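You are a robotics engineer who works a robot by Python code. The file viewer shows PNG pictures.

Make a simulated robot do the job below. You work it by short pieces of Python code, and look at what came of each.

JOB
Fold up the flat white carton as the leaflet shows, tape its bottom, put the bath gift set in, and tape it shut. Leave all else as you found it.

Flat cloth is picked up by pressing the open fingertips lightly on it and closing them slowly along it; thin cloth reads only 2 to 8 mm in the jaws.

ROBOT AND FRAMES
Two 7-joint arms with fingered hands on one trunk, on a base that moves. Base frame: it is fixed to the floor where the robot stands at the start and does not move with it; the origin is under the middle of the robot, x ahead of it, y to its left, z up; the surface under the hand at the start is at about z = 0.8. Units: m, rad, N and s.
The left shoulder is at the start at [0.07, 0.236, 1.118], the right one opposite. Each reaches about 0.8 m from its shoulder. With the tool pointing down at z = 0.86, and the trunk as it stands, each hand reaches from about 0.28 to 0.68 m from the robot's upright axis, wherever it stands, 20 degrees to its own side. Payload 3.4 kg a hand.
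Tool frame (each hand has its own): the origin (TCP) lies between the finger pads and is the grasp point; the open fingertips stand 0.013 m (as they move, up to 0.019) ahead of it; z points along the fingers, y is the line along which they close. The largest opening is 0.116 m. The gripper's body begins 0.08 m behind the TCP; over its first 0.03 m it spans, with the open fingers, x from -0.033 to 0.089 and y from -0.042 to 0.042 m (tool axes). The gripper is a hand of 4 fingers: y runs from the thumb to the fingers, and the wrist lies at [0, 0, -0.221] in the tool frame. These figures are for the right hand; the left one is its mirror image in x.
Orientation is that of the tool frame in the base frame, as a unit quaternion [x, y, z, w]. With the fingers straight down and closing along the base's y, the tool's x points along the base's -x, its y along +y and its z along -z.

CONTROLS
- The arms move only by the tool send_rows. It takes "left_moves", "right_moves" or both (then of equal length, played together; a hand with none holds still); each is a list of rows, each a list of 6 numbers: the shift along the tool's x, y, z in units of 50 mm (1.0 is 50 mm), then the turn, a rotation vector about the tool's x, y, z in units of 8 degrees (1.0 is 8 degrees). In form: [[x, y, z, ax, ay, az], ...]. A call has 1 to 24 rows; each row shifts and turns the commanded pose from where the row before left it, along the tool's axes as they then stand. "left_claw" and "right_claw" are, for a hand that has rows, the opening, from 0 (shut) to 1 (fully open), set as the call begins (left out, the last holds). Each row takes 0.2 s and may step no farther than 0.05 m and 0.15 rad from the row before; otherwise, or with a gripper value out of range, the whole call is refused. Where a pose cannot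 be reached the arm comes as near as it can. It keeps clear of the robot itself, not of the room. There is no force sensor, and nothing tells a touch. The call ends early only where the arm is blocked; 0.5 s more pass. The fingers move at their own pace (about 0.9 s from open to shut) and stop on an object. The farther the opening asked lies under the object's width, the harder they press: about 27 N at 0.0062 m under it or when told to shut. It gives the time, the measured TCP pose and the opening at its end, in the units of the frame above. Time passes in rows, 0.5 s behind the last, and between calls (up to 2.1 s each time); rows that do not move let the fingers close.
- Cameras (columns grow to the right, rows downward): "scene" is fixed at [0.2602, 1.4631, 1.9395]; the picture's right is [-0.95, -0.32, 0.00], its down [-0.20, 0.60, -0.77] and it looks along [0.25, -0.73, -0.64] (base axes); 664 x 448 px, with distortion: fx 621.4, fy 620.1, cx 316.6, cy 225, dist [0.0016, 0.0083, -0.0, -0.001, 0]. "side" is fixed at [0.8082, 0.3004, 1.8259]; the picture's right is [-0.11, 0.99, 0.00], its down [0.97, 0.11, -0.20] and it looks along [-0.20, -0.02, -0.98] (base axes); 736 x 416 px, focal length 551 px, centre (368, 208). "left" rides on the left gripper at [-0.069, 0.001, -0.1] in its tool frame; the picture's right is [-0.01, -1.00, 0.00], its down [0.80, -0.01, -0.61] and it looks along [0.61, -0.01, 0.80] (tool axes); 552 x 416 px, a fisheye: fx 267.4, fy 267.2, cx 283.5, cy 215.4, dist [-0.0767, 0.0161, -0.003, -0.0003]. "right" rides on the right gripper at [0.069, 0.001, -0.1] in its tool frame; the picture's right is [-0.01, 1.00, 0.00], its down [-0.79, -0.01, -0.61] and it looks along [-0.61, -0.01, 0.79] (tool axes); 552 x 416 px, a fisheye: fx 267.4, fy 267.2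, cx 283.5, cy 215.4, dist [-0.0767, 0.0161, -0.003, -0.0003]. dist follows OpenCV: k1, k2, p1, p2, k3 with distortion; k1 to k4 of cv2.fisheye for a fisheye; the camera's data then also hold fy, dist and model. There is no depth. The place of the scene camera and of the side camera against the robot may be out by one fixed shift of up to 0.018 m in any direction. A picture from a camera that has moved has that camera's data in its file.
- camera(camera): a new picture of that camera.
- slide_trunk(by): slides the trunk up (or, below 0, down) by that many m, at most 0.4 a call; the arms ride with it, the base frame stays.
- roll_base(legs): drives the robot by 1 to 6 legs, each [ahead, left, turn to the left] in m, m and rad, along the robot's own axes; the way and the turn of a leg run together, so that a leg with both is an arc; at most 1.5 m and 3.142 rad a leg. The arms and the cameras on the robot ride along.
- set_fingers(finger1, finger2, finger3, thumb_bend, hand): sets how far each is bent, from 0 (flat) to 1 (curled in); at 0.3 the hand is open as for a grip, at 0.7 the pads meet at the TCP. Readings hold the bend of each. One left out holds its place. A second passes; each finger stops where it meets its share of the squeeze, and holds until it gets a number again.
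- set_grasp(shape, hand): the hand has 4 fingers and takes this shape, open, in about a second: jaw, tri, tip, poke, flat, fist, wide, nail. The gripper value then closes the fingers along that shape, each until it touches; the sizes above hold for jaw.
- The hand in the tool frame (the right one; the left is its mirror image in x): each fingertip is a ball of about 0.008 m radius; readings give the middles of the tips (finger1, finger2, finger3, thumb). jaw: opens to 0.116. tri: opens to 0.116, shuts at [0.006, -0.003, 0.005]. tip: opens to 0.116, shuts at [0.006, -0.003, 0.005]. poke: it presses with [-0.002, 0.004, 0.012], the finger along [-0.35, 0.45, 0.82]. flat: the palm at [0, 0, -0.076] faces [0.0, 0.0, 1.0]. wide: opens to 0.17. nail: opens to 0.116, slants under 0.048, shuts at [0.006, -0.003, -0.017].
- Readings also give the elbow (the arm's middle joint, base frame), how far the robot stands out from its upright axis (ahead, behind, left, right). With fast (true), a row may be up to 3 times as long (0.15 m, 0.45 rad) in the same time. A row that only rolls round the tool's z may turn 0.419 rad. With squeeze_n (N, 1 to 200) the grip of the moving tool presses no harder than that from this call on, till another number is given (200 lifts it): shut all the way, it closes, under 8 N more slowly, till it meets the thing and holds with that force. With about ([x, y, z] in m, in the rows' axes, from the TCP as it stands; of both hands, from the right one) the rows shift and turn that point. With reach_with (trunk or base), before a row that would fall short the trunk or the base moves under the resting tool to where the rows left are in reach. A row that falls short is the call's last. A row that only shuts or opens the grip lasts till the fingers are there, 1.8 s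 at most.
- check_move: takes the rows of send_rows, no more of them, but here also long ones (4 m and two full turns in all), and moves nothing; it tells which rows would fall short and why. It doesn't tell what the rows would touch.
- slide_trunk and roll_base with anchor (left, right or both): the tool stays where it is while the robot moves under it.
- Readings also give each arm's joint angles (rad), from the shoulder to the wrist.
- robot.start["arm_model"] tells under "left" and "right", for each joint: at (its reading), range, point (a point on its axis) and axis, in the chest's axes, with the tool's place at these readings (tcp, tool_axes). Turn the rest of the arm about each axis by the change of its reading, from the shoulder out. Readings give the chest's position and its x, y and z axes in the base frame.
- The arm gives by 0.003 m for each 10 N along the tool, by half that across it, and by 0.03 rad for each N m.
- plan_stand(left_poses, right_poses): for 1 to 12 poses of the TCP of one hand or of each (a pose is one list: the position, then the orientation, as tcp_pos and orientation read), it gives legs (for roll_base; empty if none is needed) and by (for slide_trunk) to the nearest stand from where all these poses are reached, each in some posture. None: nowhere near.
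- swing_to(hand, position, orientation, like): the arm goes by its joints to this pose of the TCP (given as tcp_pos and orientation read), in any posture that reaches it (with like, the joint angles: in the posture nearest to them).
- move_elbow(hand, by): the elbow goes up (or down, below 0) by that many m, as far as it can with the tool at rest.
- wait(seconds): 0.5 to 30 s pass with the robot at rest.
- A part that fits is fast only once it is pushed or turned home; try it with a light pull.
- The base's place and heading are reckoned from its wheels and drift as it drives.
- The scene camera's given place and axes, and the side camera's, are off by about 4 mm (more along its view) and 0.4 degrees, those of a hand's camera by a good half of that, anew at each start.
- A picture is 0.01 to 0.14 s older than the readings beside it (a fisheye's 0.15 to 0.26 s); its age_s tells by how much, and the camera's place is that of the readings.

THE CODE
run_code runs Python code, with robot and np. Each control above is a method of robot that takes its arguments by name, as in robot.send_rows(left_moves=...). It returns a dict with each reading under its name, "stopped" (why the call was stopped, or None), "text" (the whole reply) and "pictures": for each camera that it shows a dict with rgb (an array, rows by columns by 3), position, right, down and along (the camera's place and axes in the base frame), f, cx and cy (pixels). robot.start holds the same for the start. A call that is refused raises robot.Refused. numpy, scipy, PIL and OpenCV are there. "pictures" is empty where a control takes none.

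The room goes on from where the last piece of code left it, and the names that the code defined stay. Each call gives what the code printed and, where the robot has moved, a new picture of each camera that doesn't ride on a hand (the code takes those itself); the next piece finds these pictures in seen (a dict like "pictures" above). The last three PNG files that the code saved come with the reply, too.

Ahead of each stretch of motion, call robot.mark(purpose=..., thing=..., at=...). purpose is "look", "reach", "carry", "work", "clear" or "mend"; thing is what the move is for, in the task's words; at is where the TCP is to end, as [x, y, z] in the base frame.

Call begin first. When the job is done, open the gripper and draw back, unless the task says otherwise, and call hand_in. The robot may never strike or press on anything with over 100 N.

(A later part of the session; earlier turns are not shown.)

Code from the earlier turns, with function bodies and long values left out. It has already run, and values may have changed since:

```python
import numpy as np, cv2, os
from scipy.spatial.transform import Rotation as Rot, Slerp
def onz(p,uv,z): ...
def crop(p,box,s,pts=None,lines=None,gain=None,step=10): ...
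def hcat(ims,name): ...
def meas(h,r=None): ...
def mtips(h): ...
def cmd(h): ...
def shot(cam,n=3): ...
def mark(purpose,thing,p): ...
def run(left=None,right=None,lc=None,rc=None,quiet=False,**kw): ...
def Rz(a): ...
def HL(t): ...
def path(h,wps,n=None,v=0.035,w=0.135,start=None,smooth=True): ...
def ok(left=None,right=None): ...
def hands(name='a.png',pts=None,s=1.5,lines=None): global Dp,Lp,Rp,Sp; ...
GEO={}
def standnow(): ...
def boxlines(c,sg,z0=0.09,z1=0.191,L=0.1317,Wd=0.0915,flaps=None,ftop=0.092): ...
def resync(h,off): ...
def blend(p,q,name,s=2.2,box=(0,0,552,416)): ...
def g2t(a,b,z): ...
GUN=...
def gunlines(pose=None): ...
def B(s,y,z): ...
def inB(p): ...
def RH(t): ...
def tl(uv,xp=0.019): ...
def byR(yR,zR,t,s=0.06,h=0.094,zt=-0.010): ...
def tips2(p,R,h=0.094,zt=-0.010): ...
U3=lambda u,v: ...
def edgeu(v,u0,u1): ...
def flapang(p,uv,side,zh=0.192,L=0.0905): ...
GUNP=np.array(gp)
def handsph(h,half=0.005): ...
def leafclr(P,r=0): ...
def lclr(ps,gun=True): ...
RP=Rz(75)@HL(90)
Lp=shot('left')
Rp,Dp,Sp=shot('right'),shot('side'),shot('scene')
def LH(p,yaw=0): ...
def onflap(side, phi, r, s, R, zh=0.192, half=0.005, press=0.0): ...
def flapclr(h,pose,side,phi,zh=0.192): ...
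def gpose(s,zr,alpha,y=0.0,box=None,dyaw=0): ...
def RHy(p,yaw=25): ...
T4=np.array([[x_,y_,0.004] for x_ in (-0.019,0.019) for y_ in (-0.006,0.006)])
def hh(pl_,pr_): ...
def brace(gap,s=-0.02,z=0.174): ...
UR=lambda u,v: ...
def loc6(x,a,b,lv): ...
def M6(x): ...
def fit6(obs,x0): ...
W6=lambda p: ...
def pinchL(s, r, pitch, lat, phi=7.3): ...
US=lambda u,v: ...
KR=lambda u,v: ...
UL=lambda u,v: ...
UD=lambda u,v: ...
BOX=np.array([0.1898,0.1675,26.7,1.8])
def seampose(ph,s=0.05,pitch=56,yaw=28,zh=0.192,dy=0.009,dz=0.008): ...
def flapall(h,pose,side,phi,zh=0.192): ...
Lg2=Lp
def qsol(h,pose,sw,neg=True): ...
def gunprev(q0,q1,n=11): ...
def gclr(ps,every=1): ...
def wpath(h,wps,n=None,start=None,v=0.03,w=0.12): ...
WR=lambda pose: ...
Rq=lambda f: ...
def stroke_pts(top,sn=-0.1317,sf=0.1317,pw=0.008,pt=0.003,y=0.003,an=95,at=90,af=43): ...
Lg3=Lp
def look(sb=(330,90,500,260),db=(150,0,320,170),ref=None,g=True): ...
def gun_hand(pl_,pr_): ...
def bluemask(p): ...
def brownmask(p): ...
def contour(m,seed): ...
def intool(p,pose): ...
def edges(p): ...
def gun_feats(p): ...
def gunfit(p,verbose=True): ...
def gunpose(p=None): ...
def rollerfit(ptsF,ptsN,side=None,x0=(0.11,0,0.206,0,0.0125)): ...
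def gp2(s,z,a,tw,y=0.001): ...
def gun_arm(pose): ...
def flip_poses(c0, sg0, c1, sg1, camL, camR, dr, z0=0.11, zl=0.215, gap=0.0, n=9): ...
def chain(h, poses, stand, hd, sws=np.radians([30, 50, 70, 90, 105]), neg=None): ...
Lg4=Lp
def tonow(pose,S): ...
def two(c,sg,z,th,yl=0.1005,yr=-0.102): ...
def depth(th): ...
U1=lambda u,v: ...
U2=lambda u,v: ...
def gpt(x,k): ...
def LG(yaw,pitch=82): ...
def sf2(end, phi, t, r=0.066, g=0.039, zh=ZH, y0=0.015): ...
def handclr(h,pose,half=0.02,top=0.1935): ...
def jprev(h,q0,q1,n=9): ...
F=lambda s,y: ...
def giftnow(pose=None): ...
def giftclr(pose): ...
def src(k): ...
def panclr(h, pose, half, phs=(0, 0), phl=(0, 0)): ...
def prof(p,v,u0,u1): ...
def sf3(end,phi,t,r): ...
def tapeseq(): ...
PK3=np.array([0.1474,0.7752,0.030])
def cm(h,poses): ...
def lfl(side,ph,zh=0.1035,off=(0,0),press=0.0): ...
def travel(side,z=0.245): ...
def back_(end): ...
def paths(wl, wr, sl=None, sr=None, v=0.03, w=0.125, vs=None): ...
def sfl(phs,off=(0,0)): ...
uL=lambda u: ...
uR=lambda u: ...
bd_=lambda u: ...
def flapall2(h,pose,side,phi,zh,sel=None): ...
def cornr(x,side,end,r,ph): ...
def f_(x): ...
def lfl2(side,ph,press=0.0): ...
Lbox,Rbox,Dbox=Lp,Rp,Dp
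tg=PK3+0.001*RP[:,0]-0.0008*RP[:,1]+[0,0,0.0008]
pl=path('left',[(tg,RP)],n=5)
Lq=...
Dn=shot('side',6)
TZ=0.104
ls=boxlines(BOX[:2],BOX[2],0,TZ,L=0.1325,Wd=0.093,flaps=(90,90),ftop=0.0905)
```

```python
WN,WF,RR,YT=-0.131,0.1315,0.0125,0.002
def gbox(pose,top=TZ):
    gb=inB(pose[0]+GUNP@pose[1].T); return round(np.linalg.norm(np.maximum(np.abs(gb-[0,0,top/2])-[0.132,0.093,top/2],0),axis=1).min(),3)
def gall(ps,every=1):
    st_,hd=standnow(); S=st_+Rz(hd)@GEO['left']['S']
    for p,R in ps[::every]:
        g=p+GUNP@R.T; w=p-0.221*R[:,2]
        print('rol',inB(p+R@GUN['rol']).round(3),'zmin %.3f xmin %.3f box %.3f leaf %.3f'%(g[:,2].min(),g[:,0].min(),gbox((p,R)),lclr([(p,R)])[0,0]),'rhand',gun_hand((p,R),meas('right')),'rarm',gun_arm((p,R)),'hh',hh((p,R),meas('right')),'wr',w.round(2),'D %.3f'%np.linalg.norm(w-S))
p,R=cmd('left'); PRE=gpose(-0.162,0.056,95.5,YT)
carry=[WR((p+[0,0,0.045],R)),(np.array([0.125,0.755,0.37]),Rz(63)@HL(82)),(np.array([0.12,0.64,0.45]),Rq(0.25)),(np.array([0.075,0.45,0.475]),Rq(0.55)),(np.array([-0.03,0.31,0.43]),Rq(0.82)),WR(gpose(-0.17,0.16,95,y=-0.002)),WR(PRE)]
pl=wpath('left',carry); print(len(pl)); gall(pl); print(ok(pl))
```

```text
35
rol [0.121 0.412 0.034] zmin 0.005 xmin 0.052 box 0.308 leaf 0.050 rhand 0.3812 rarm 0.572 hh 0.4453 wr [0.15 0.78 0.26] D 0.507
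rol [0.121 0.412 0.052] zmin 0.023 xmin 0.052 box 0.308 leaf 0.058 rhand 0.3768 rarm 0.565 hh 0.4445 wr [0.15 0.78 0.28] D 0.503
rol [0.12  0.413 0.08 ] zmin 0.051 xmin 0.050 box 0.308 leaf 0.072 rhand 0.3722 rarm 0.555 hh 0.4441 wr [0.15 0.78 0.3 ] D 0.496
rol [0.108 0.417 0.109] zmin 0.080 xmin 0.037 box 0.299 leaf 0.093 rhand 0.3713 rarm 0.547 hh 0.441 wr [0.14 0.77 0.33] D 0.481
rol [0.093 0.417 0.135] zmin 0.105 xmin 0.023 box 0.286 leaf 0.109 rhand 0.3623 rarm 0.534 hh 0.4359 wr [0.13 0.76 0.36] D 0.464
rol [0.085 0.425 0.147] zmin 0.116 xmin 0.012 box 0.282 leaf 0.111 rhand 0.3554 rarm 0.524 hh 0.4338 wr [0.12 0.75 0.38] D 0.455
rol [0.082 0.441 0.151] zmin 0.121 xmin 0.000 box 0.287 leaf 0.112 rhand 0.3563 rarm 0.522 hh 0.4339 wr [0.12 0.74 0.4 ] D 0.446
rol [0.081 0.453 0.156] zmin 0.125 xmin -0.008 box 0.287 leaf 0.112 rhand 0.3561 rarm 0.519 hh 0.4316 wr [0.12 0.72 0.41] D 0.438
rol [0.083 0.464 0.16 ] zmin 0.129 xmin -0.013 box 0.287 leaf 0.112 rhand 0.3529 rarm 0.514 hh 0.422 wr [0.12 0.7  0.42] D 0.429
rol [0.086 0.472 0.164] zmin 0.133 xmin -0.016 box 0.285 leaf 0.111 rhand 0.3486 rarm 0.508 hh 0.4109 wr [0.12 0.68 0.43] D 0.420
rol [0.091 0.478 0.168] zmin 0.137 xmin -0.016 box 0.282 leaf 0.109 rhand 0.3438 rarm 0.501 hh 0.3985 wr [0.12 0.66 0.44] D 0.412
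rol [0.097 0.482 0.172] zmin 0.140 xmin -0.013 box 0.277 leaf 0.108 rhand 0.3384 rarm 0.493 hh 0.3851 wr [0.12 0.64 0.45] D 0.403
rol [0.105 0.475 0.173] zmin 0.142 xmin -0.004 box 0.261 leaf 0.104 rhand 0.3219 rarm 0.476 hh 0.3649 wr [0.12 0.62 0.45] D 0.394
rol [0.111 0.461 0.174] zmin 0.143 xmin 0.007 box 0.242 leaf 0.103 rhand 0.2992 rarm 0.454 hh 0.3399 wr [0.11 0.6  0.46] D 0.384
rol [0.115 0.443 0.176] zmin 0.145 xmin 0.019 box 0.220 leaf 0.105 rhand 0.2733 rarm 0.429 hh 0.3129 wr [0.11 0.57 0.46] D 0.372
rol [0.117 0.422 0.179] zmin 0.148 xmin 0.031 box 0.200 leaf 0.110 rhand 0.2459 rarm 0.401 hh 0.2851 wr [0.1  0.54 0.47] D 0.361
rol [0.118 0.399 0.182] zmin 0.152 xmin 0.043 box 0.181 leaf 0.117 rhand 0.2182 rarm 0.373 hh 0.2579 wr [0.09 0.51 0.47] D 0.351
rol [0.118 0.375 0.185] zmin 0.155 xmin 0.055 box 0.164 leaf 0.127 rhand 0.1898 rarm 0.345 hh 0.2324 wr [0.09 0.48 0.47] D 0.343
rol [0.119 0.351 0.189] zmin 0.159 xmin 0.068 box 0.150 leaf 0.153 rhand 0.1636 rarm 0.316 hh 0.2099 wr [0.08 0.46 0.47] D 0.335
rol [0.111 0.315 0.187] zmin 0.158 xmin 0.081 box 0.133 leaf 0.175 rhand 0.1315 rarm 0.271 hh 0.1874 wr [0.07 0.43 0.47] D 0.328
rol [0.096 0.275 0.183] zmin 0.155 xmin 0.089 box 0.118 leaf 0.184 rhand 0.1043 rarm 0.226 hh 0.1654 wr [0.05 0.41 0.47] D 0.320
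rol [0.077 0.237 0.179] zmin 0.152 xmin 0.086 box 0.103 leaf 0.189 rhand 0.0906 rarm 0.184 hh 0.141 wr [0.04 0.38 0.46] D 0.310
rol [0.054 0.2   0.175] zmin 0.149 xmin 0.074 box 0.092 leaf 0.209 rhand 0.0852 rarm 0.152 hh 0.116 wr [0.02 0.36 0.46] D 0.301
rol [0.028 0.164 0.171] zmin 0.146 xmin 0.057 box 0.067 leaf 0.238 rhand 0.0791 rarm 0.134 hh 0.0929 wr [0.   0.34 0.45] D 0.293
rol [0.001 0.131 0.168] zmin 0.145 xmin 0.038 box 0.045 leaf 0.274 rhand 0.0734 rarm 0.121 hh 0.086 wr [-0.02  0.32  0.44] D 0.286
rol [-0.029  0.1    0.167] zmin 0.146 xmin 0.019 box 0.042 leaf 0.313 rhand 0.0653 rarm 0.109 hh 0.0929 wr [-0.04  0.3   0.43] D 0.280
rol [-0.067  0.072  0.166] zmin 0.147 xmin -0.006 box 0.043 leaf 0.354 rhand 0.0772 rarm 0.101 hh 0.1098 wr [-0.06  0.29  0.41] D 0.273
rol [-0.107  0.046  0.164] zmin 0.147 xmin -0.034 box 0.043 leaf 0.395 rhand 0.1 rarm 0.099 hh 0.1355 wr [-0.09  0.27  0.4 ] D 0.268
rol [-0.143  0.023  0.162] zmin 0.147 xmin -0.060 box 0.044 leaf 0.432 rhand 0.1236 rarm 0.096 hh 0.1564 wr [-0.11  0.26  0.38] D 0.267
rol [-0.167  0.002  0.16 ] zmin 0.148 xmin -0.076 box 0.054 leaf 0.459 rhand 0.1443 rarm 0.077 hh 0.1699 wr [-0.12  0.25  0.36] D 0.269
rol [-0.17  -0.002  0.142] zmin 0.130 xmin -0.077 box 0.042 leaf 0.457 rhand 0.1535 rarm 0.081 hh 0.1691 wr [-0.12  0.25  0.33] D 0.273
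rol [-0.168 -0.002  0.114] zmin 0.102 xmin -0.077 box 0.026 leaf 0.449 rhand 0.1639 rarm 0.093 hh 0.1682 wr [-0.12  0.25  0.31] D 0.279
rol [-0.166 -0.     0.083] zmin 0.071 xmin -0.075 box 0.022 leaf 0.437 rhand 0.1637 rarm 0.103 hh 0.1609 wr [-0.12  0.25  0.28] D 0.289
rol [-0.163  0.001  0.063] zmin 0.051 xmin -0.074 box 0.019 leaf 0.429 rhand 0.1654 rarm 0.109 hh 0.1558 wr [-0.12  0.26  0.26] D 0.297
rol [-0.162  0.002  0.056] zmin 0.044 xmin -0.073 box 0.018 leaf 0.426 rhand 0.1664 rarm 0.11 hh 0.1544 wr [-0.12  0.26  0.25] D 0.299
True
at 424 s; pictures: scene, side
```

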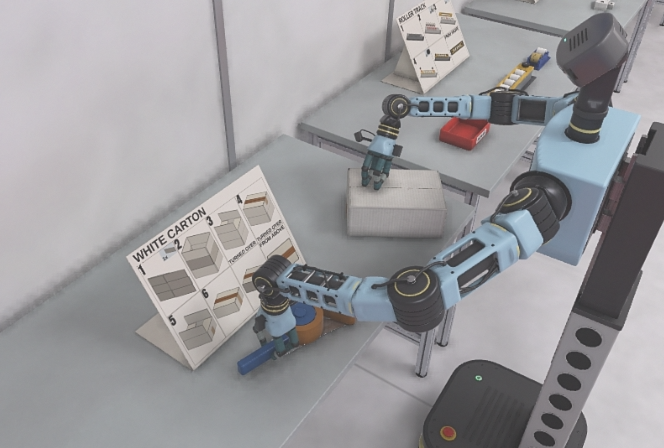

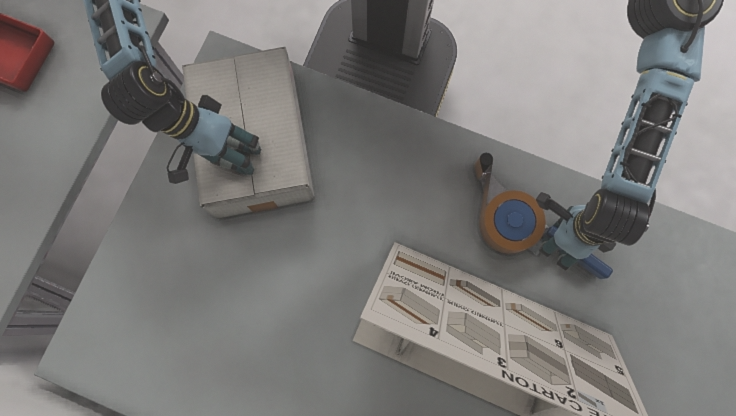

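```python
carry=[WR((p+[0,0,0.045],R)),(np.array([0.125,0.755,0.37]),Rz(63)@HL(82)),(np.array([0.12,0.64,0.445]),Rq(0.25)),(np.array([0.075,0.45,0.465]),Rq(0.55)),(np.array([-0.035,0.315,0.418]),Rq(0.82)),WR(gpose(-0.167,0.143,95,y=0.014)),WR(PRE)]
pl=wpath('left',carry); print(len(pl)); gall(pl[23:])
good=min(gbox(x) for x in pl)>0.015 and min(gun_arm(x) for x in pl)>0.085 and ok(pl); print(good)
if good:
    mark('carry','tape dispenser',PRE[0]); run(pl)
    look(sb=(370,110,540,280),db=(150,0,320,170),ref=Lg3)
```

```text
34
rol [0.018 0.158 0.159] zmin 0.135 xmin 0.048 box 0.054 leaf 0.245 rhand 0.0747 rarm 0.131 hh 0.0902 wr [-0.01  0.34  0.43] D 0.284
rol [-0.01   0.128  0.156] zmin 0.133 xmin 0.027 box 0.032 leaf 0.282 rhand 0.0718 rarm 0.123 hh 0.0885 wr [-0.03  0.32  0.42] D 0.276
rol [-0.042  0.099  0.154] zmin 0.134 xmin 0.006 box 0.030 leaf 0.321 rhand 0.0691 rarm 0.114 hh 0.1011 wr [-0.05  0.31  0.41] D 0.268
rol [-0.08   0.075  0.152] zmin 0.133 xmin -0.022 box 0.029 leaf 0.359 rhand 0.089 rarm 0.111 hh 0.1242 wr [-0.08  0.29  0.39] D 0.258
rol [-0.118  0.053  0.149] zmin 0.132 xmin -0.050 box 0.028 leaf 0.396 rhand 0.1187 rarm 0.111 hh 0.1503 wr [-0.1   0.28  0.38] D 0.252
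rol [-0.15   0.033  0.145] zmin 0.131 xmin -0.073 box 0.031 leaf 0.429 rhand 0.1389 rarm 0.107 hh 0.169 wr [-0.12  0.27  0.35] D 0.252
rol [-0.167  0.013  0.139] zmin 0.127 xmin -0.083 box 0.038 leaf 0.448 rhand 0.1536 rarm 0.094 hh 0.1764 wr [-0.13  0.27  0.33] D 0.258
rol [-0.168  0.01   0.113] zmin 0.101 xmin -0.083 box 0.026 leaf 0.443 rhand 0.1644 rarm 0.104 hh 0.175 wr [-0.13  0.26  0.31] D 0.269
rol [-0.167  0.006  0.082] zmin 0.071 xmin -0.079 box 0.023 leaf 0.435 rhand 0.165 rarm 0.109 hh 0.1639 wr [-0.12  0.26  0.27] D 0.284
rol [-0.164  0.003  0.063] zmin 0.051 xmin -0.075 box 0.020 leaf 0.429 rhand 0.166 rarm 0.111 hh 0.1568 wr [-0.12  0.26  0.26] D 0.295
rol [-0.162  0.002  0.056] zmin 0.044 xmin -0.073 box 0.018 leaf 0.426 rhand 0.1664 rarm 0.11 hh 0.1544 wr [-0.12  0.26  0.25] D 0.299
True
left tcp [0.0001 0.0726 0.2482] err mm [ 0.4  1.  -0.1] rot deg [-0.1  0.4 -0.3] gap 0.0177 q [ 0.82  0.33 -1.66  2.27 -0.59 -0.87 -0.36] elbow [-0.05  0.56  0.21]
t 431.9 stopped None base [-0.308  0.248] chest z 0.393
roller (rigid) [-0.1625  0.0028  0.0555]
right tcp [0.238  0.2225 0.1174] err mm [-1.1 -1.1  4.8] rot deg [ 0.5 -0.3  0.2] gap 0.0 q [ 1.11  0.5  -1.14  1.3  -1.52  1.28 -0.98] elbow [ 0.   -0.09  0.29]
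t 431.9 stopped None base [-0.308  0.248] chest z 0.393
at 432 s; pictures: scene, side, a.png, b.png, c.png
```

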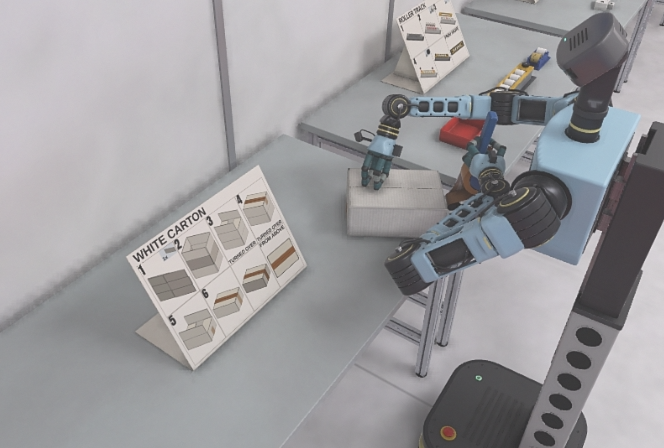

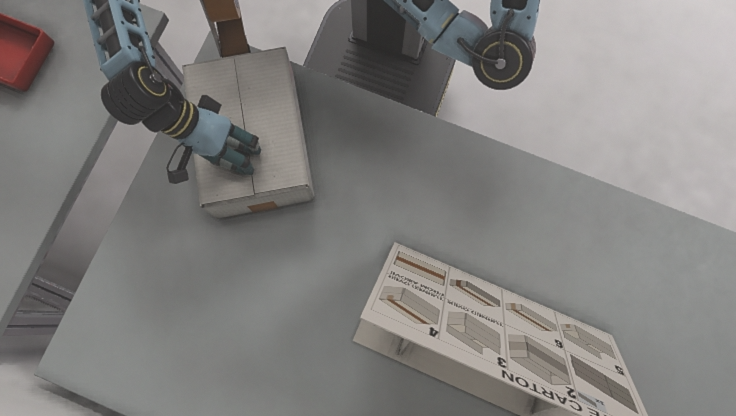

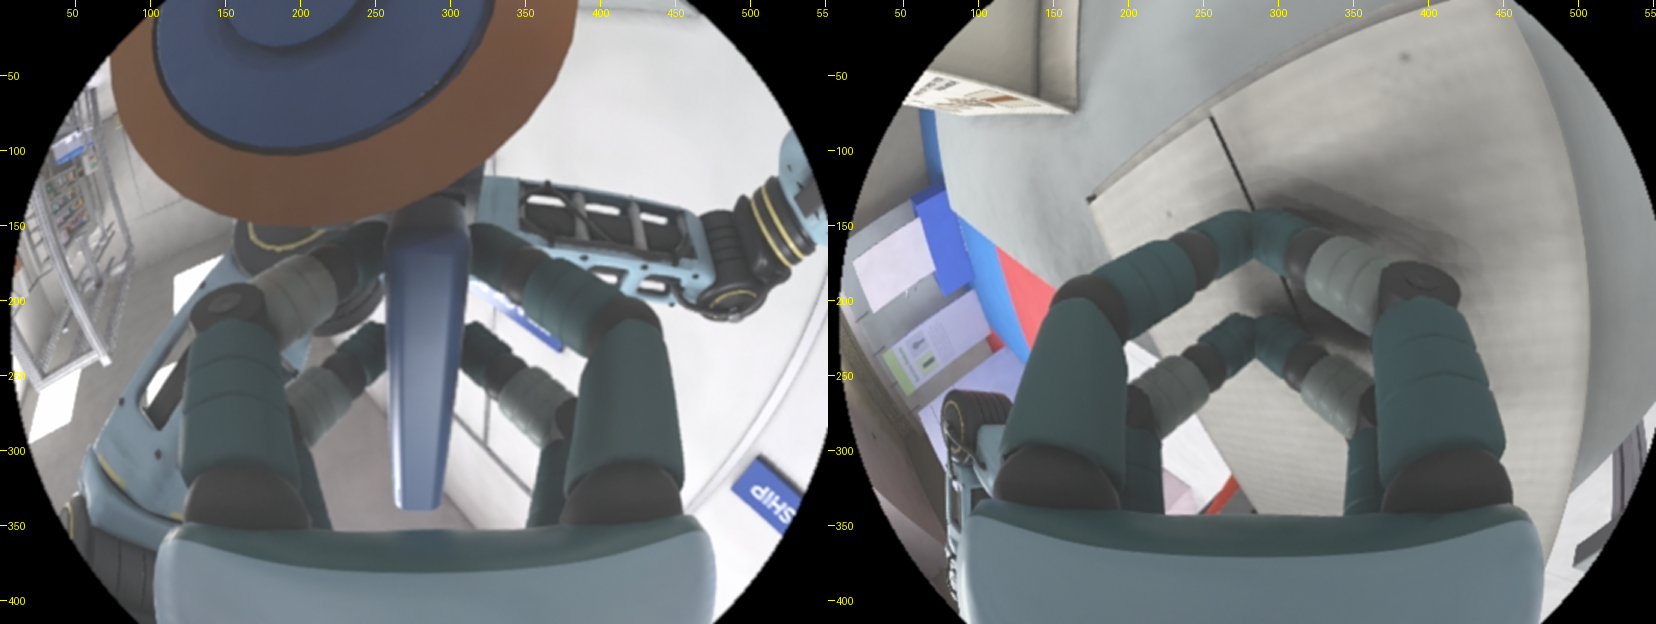

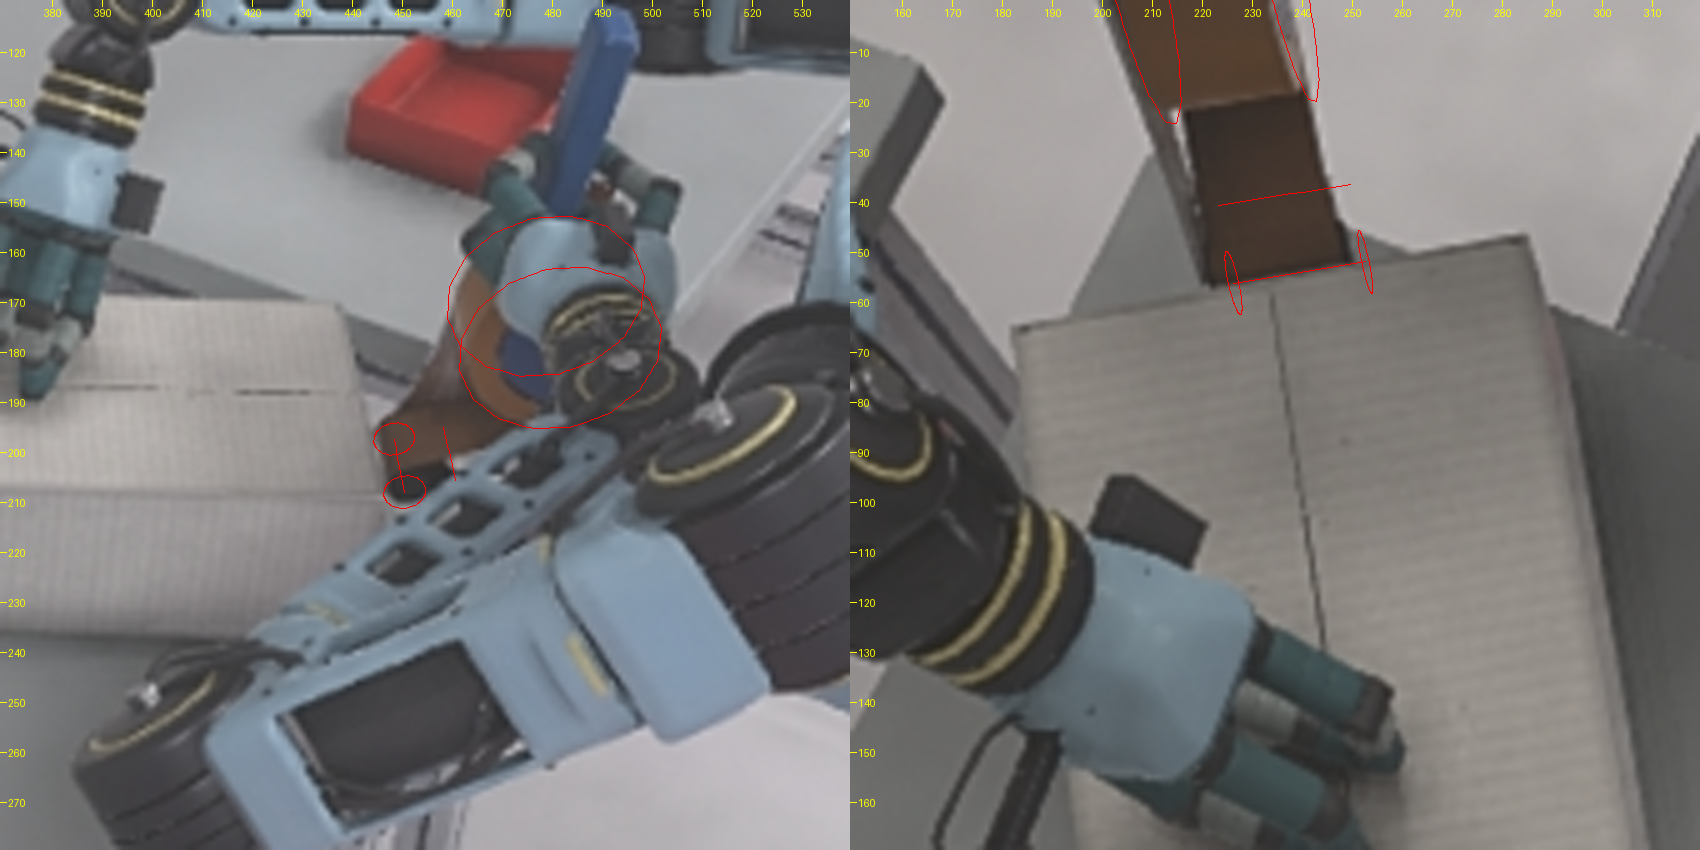

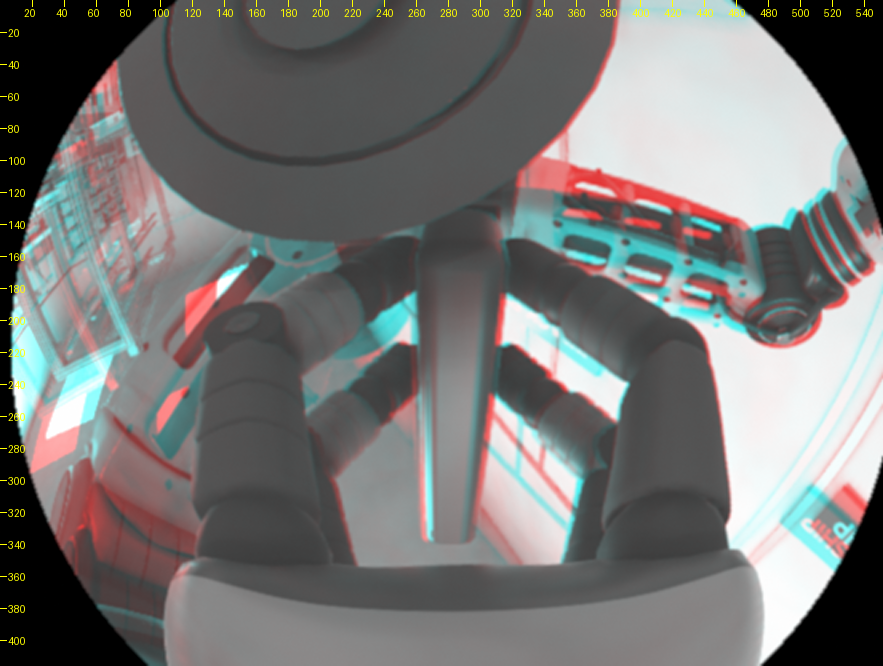

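```python
YT=0.005; Lg6=Lp
def lerr():
    p,R=meas('left'); pc,Rc_=cmd('left'); return np.round((p-pc)@Rz(BOX[2])*1000,1),np.round(np.degrees(Rot.from_matrix(R@Rc_.T).as_rotvec())@Rz(BOX[2]),2)
print('free',lerr())
pb=[gp2(-0.156,0.055,96.5,0,0.004),gp2(-0.147,0.0545,97,1.5,YT),gp2(-0.143,0.0545,97,6,YT),gp2(-0.142,0.0545,97,10.5,YT),gp2(-0.142,0.0545,97,12.5,YT)]
q,Q=cmd('right'); pr=[(q+[0,0,-0.0006],Q),(q+[0,0,-0.0012],Q)]
if ok(pb):
    mark('work','tape on the top of the carton',gpose(0.144,0.055,40,YT)[0]); run(pb,pr); print(lerr())
    look(sb=(370,110,540,280),db=(150,0,320,170),ref=Lg6,g=False)
```

```text
free (array([ 0.9,  0.6, -0.1]), array([ 0.13,  0.39, -0.27]))
left tcp [0.0078 0.079  0.2465] err mm [-3.  -3.2  1.1] rot deg [-1.4  2.4 -0.4] gap 0.0162 q [ 0.89  0.37 -1.69  2.27 -0.6  -0.86 -0.47] elbow [-0.04  0.56  0.22]
right tcp [0.2398 0.2236 0.119 ] err mm [0.7 0.1 7.6] rot deg [ 0.5 -0.3  0.3] gap 0.0 q [ 1.12  0.49 -1.14  1.29 -1.52  1.28 -0.98] elbow [ 0.   -0.08  0.29]
t 433.3 stopped None base [-0.308  0.248] chest z 0.394
(array([-4.2, -1.1,  1.1]), array([ 0.13,  2.78, -0.35]))
roller (rigid) [-0.1148  0.0038  0.0681]
right tcp [0.2398 0.2236 0.119 ] err mm [0.7 0.1 7.6] rot deg [ 0.5 -0.3  0.3] gap 0.0 q [ 1.12  0.49 -1.14  1.29 -1.52  1.28 -0.98] elbow [ 0.   -0.08  0.29]
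t 433.3 stopped None base [-0.308  0.248] chest z 0.394
at 433 s; pictures: scene, side, a.png, b.png, c.png
```

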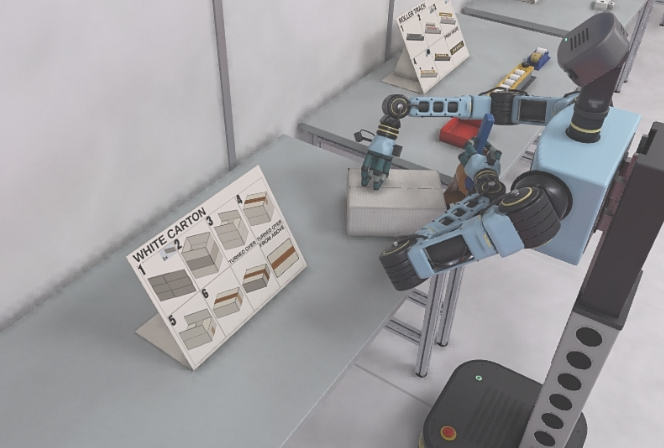

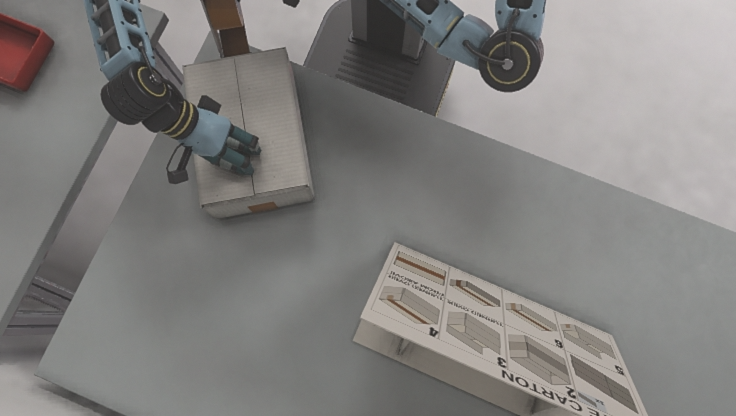

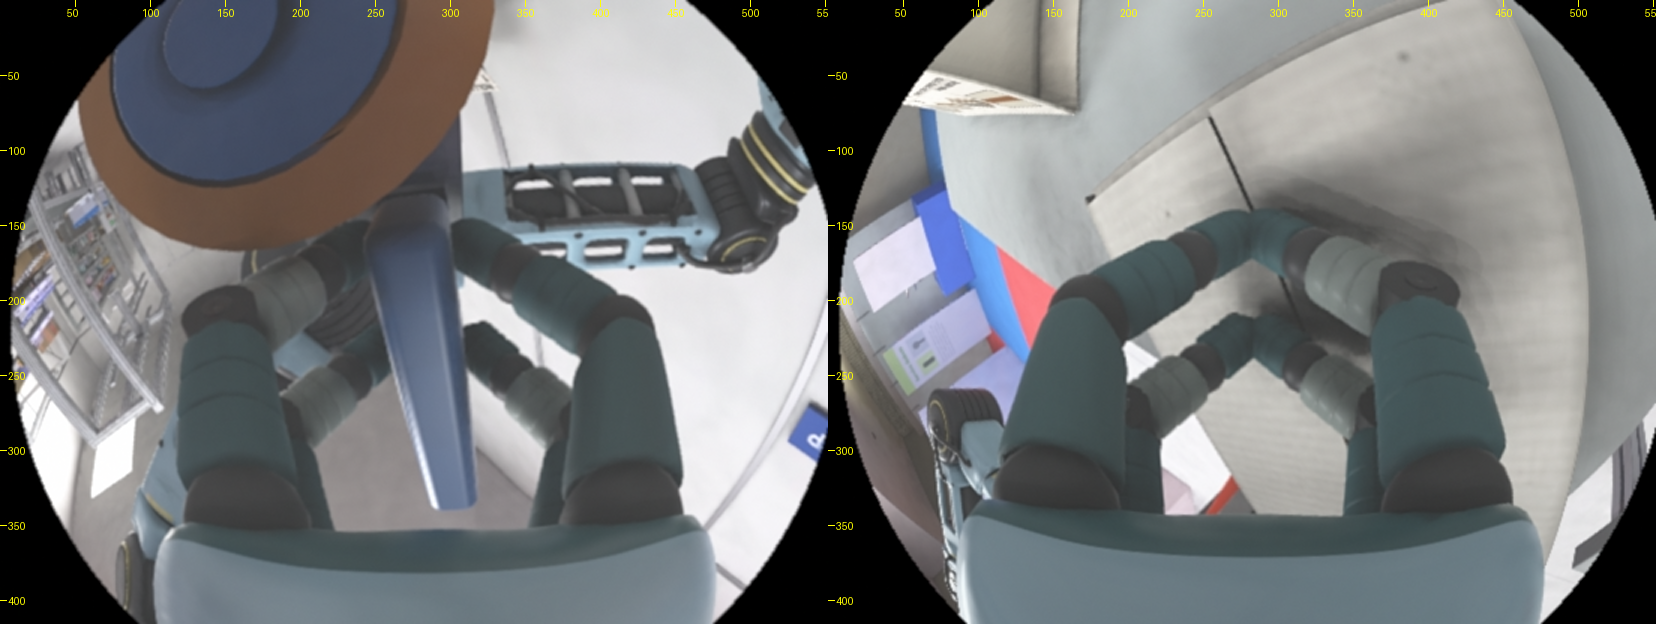

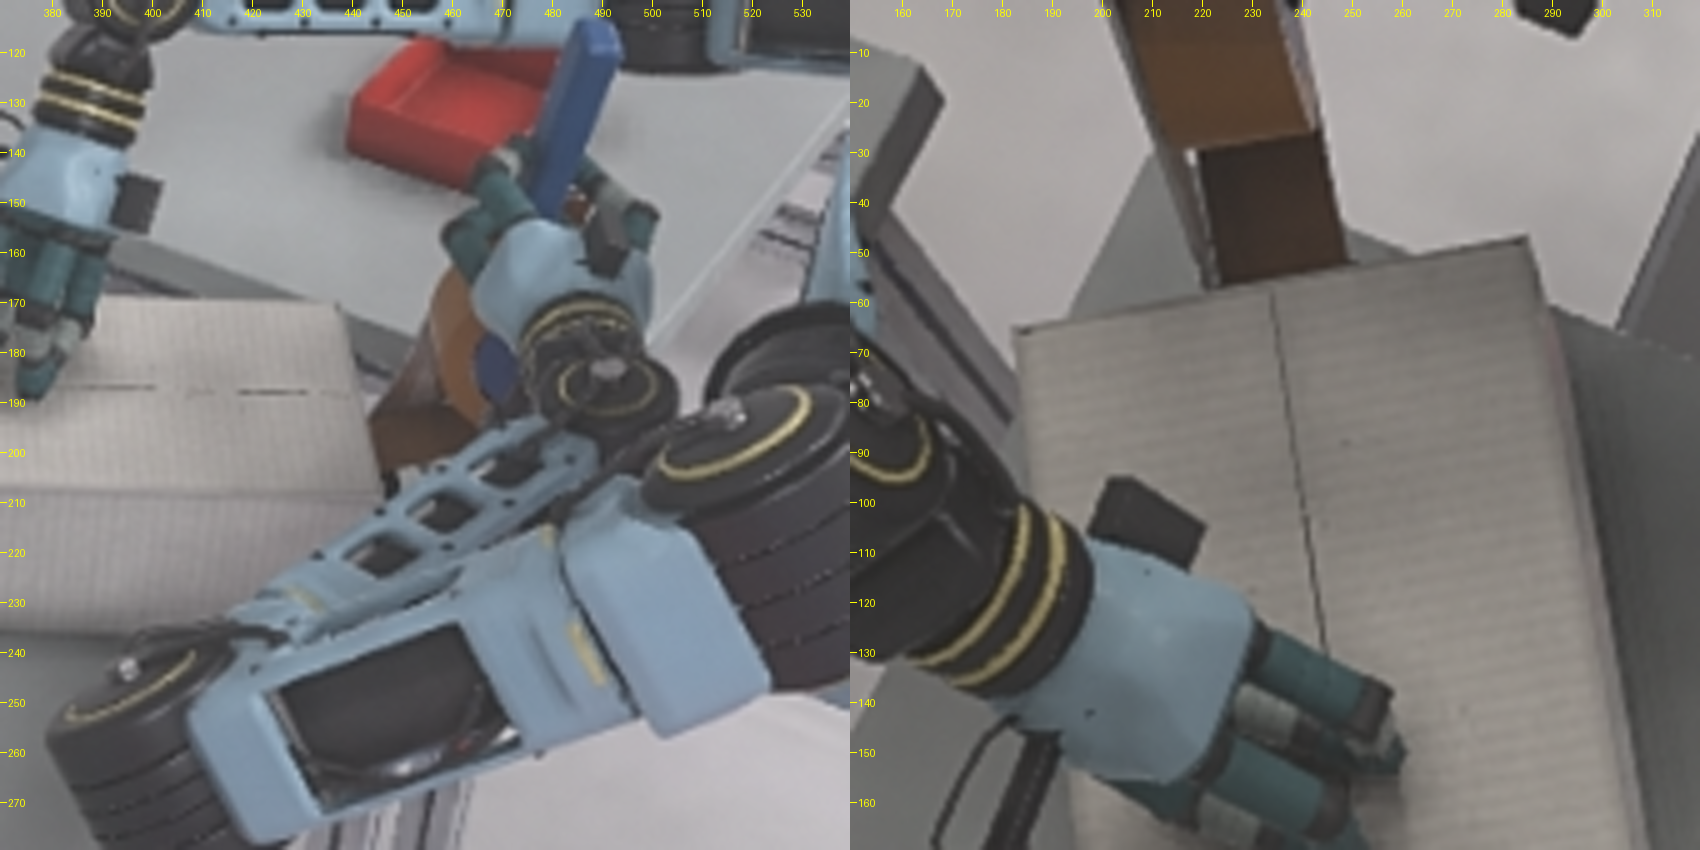

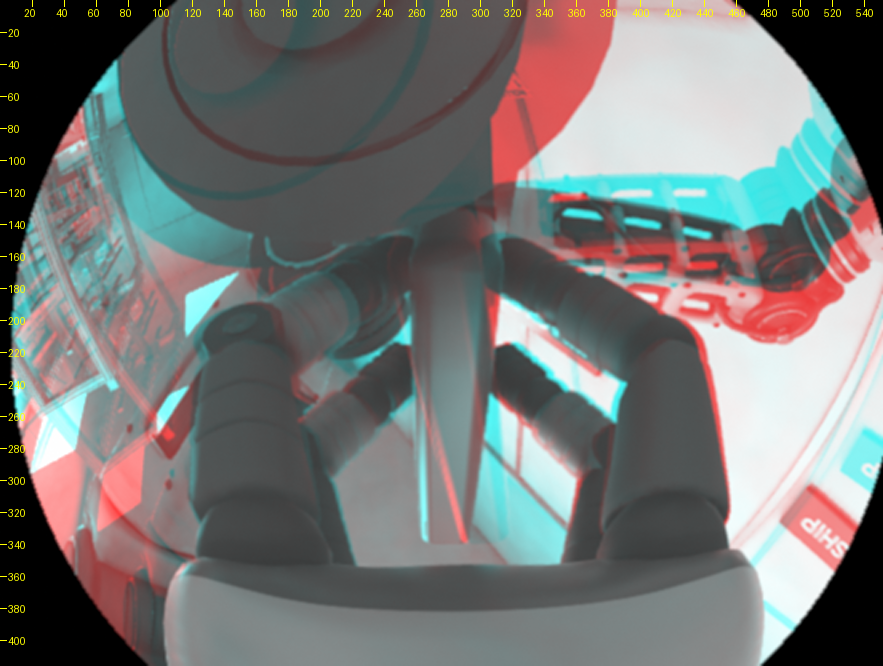

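```python
YT=0.006
seq=[(-0.142,0.058,97,12.5),(-0.142,0.066,97,12.5),(-0.142,0.075,97,12.5),(-0.142,0.083,97,12.5),(-0.142,0.089,97,12.5),(-0.142,0.094,97,11.5),(-0.142,0.099,97,8.5),(-0.1425,0.104,97,5.5),(-0.141,0.110,97,3),(-0.136,0.1145,96.5,1.5),(-0.129,0.1155,96,0.5),(-0.122,0.114,95,0),(-0.114,0.1125,94,0),(-0.105,0.112,93,0),(-0.095,0.112,92,0),(-0.085,0.112,91,0),(-0.078,0.112,90.5,0)]
pl=[gp2(*a,YT) for a in seq]
print(min(gun_hand(x,meas('right')) for x in pl),min(gun_arm(x) for x in pl),min(hh(x,meas('right')) for x in pl))
if ok(pl):
    run(pl); print(lerr())
    look(sb=(370,110,540,280),db=(150,0,320,170),ref=Lg6,g=False)
```

```text
0.0675 0.093 0.0969
left tcp [0.0831 0.1287 0.3111] err mm [ 0.3 -0.5  3. ] rot deg [ 0.1 -0.2  0. ] gap 0.0186 q [ 0.99  0.58 -1.42  2.33 -0.21 -0.66 -0.34] elbow [-0.04  0.62  0.26]
t 437.2 stopped None base [-0.308  0.248] chest z 0.393
(array([ 0. , -0.6,  3. ]), array([ 0.02, -0.2 ,  0.05]))
roller (rigid) [-0.0773  0.0055  0.1151]
right tcp [0.2399 0.2238 0.119 ] err mm [0.8 0.2 7.6] rot deg [ 0.4 -0.4  0.1] gap 0.0 q [ 1.11  0.49 -1.15  1.3  -1.52  1.28 -0.98] elbow [ 0.   -0.08  0.29]
t 437.2 stopped None base [-0.308  0.248] chest z 0.393
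at 437 s; pictures: scene, side, a.png, b.png, c.png
```

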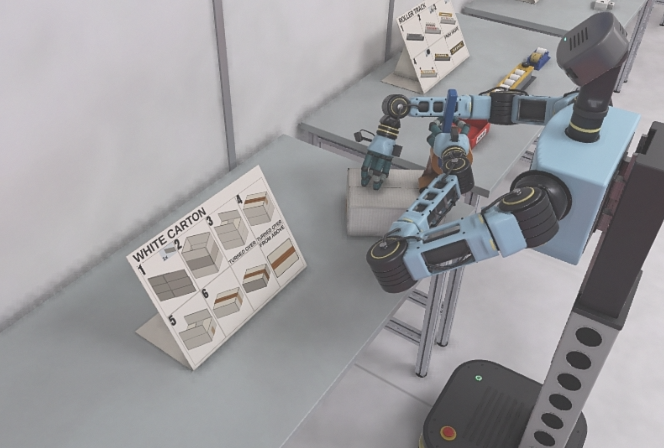

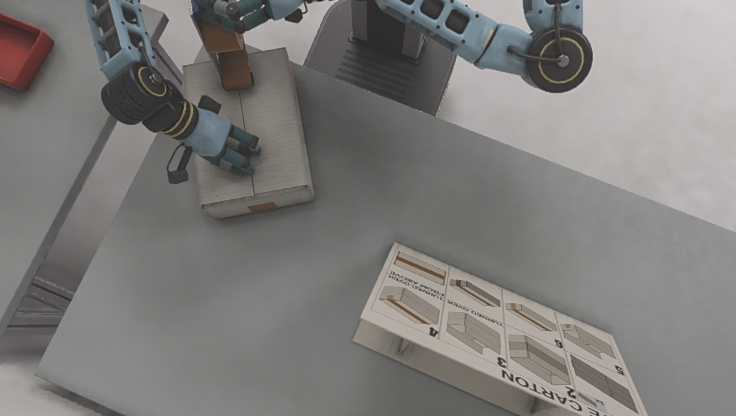

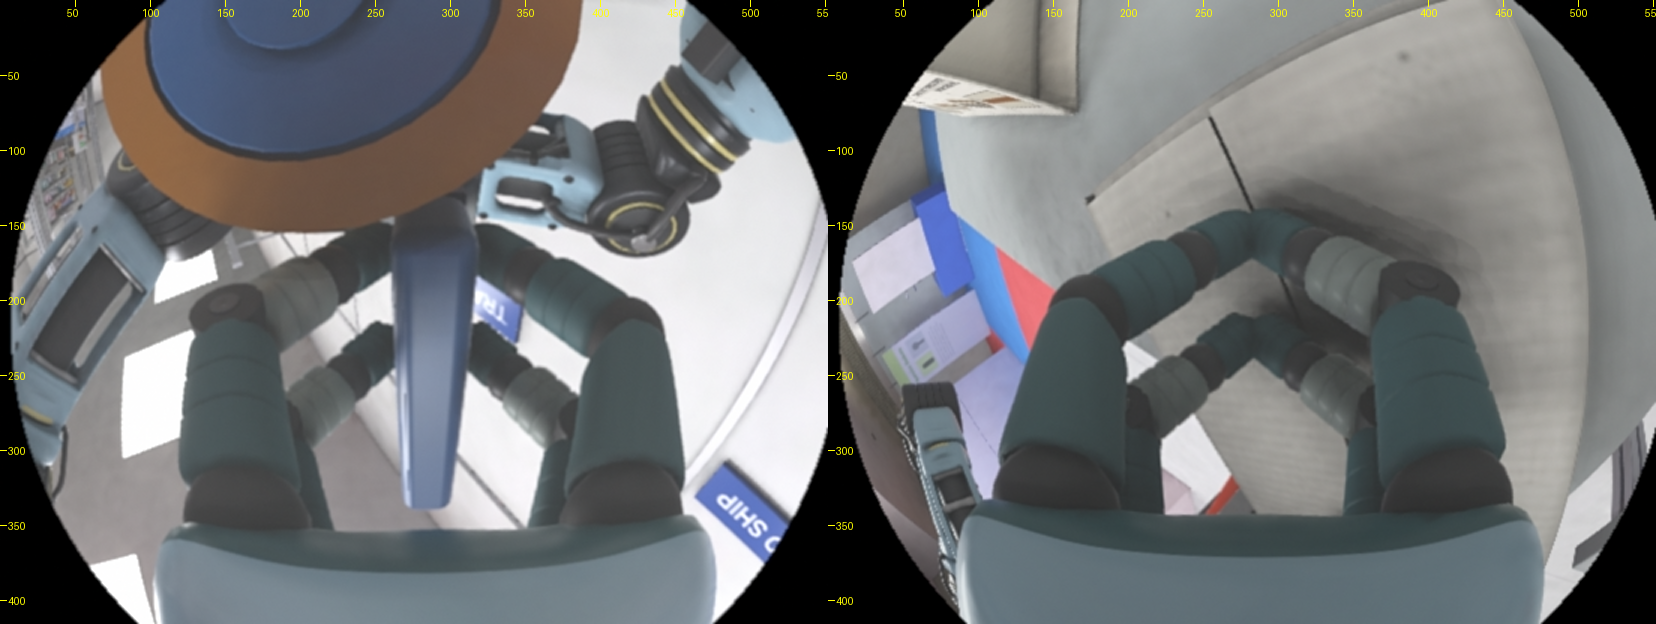

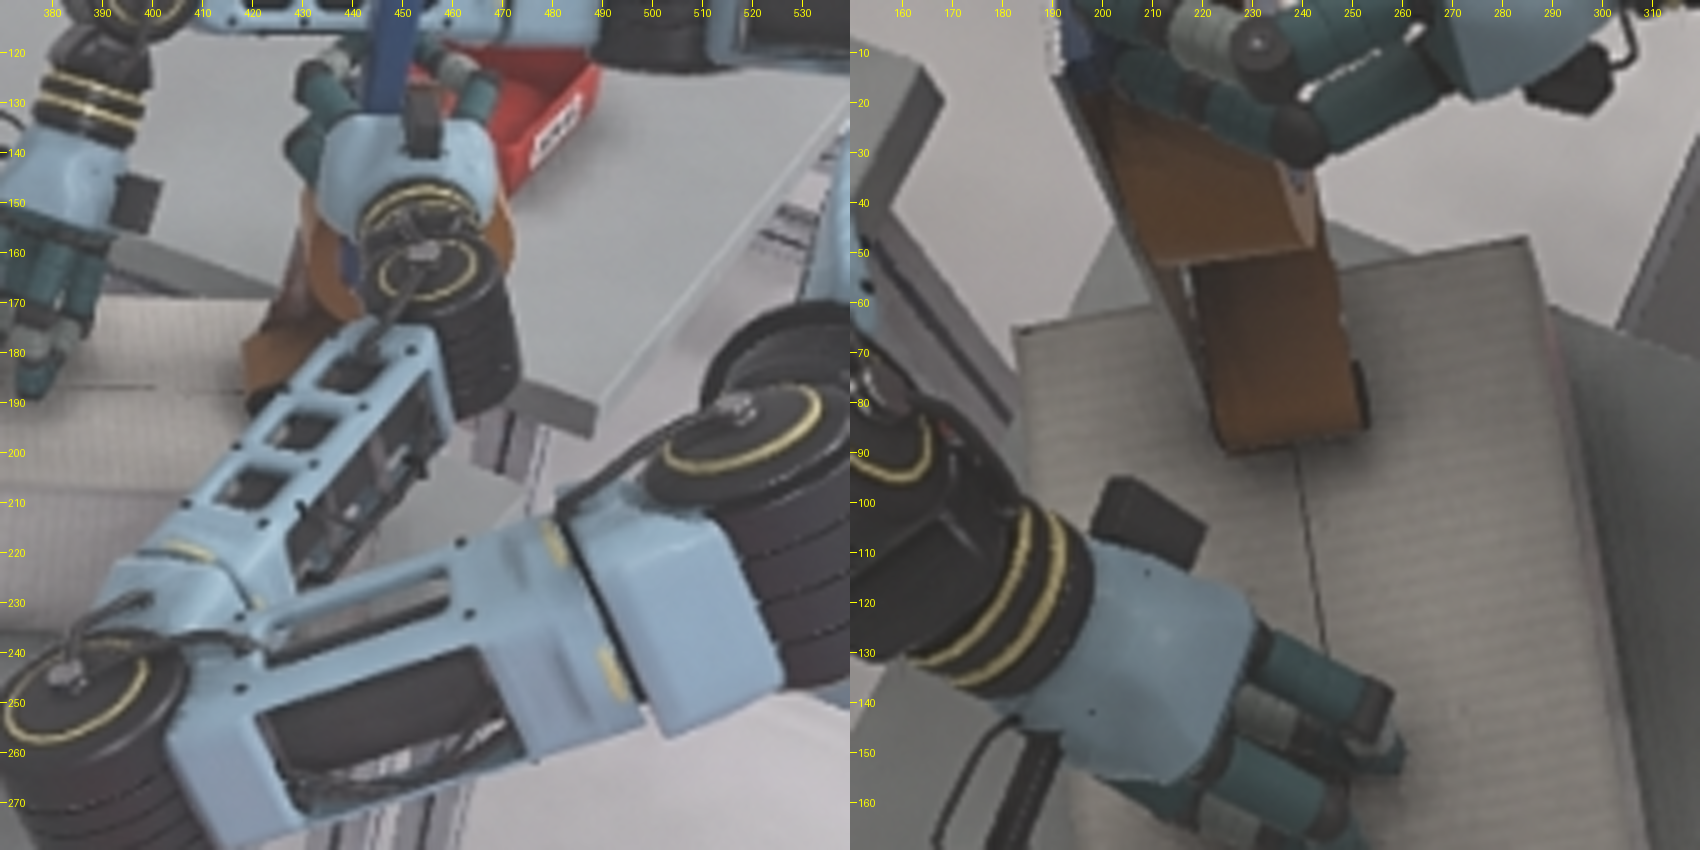

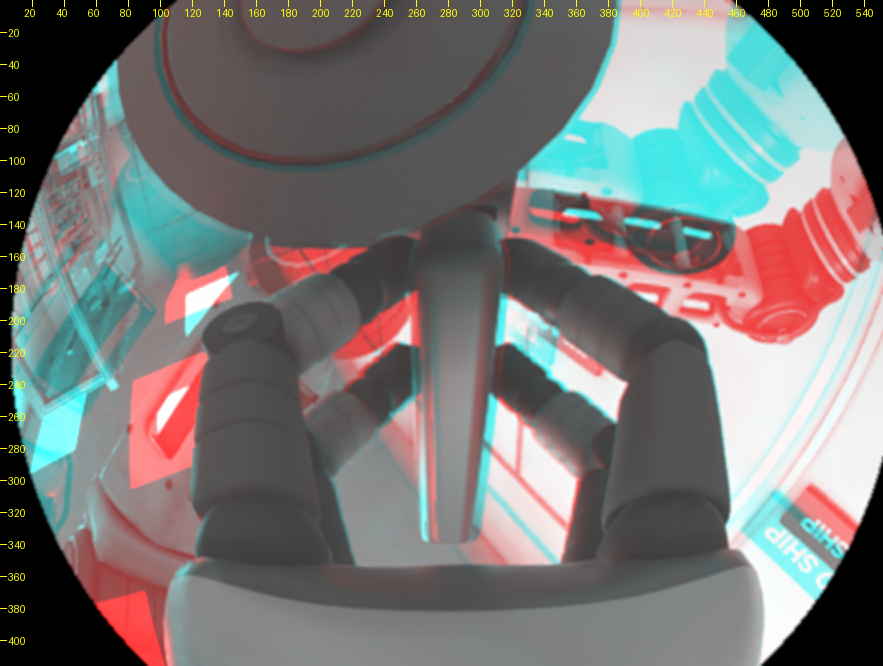

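```python
YT=0.0055
pl=[gpose(s_,z_,a_,YT) for s_,z_,a_ in [(-0.074,0.112,90),(-0.066,0.1118,89.2),(-0.056,0.1116,88),(-0.048,0.1115,87),(-0.045,0.1115,86.5)]]
q,Q=cmd('right'); RH2=RHy(51,12); tz=(T4@RH2.T)[:,2].min()
zc=q[2]+(T4@Q.T)[:,2].min()-tz
tgt=B(0.05,-0.071,zc+0.0015)
pr=path('right',[(q+[0,0,0.021],Q),(B(0.055,-0.04,zc+0.028),RHy(53,18)),(B(0.05,-0.071,zc+0.018),RH2),(tgt,RH2)],v=0.018)
print(min(gun_hand(x,meas('right')) for x in pl),min(gun_hand(pl[-1],x) for x in pr),min(hh(pl[-1],x) for x in pr))
if ok(pl) and ok(None,pr):
    run(pl,[(q,Q)]*(len(pl)-1)+pr); print(lerr(),inB(mtips('right')).round(4))
    look(sb=(340,100,510,270),db=(150,0,320,170),ref=Lg6,g=False)
```

```text
0.0277 0.0278 0.0664
left tcp [0.1213 0.1536 0.3124] err mm [-1.1 -0.3  2.8] rot deg [ 0.2 -0.1 -0.1] gap 0.0186 q [ 1.02  0.67 -1.37  2.27 -0.14 -0.51 -0.26] elbow [-0.05  0.64  0.28]
right tcp [0.2632 0.15   0.1181] err mm [-0.3  0.2  5. ] rot deg [ 0.4 -0.2  0. ] gap 0.0 q [ 1.18  0.42 -1.09  0.84 -1.36  1.55 -1.58] elbow [ 0.01 -0.07  0.31]
t 440.2 stopped None base [-0.308  0.248] chest z 0.394
(array([-1.1,  0.3,  2.8]), array([ 0.1 , -0.16, -0.07])) [[ 0.0686 -0.0744  0.1119]
 [ 0.0311 -0.0681  0.1113]
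 [ 0.0322 -0.0613  0.1179]
 [ 0.0683 -0.0679  0.118 ]]
roller (rigid) [-0.0455  0.0061  0.1143]
right tcp [0.2632 0.15   0.1181] err mm [-0.3  0.2  5. ] rot deg [ 0.4 -0.2  0. ] gap 0.0 q [ 1.18  0.42 -1.09  0.84 -1.36  1.55 -1.58] elbow [ 0.01 -0.07  0.31]
t 440.2 stopped None base [-0.308  0.248] chest z 0.394
at 440 s; pictures: scene, side, a.png, b.png, c.png
```

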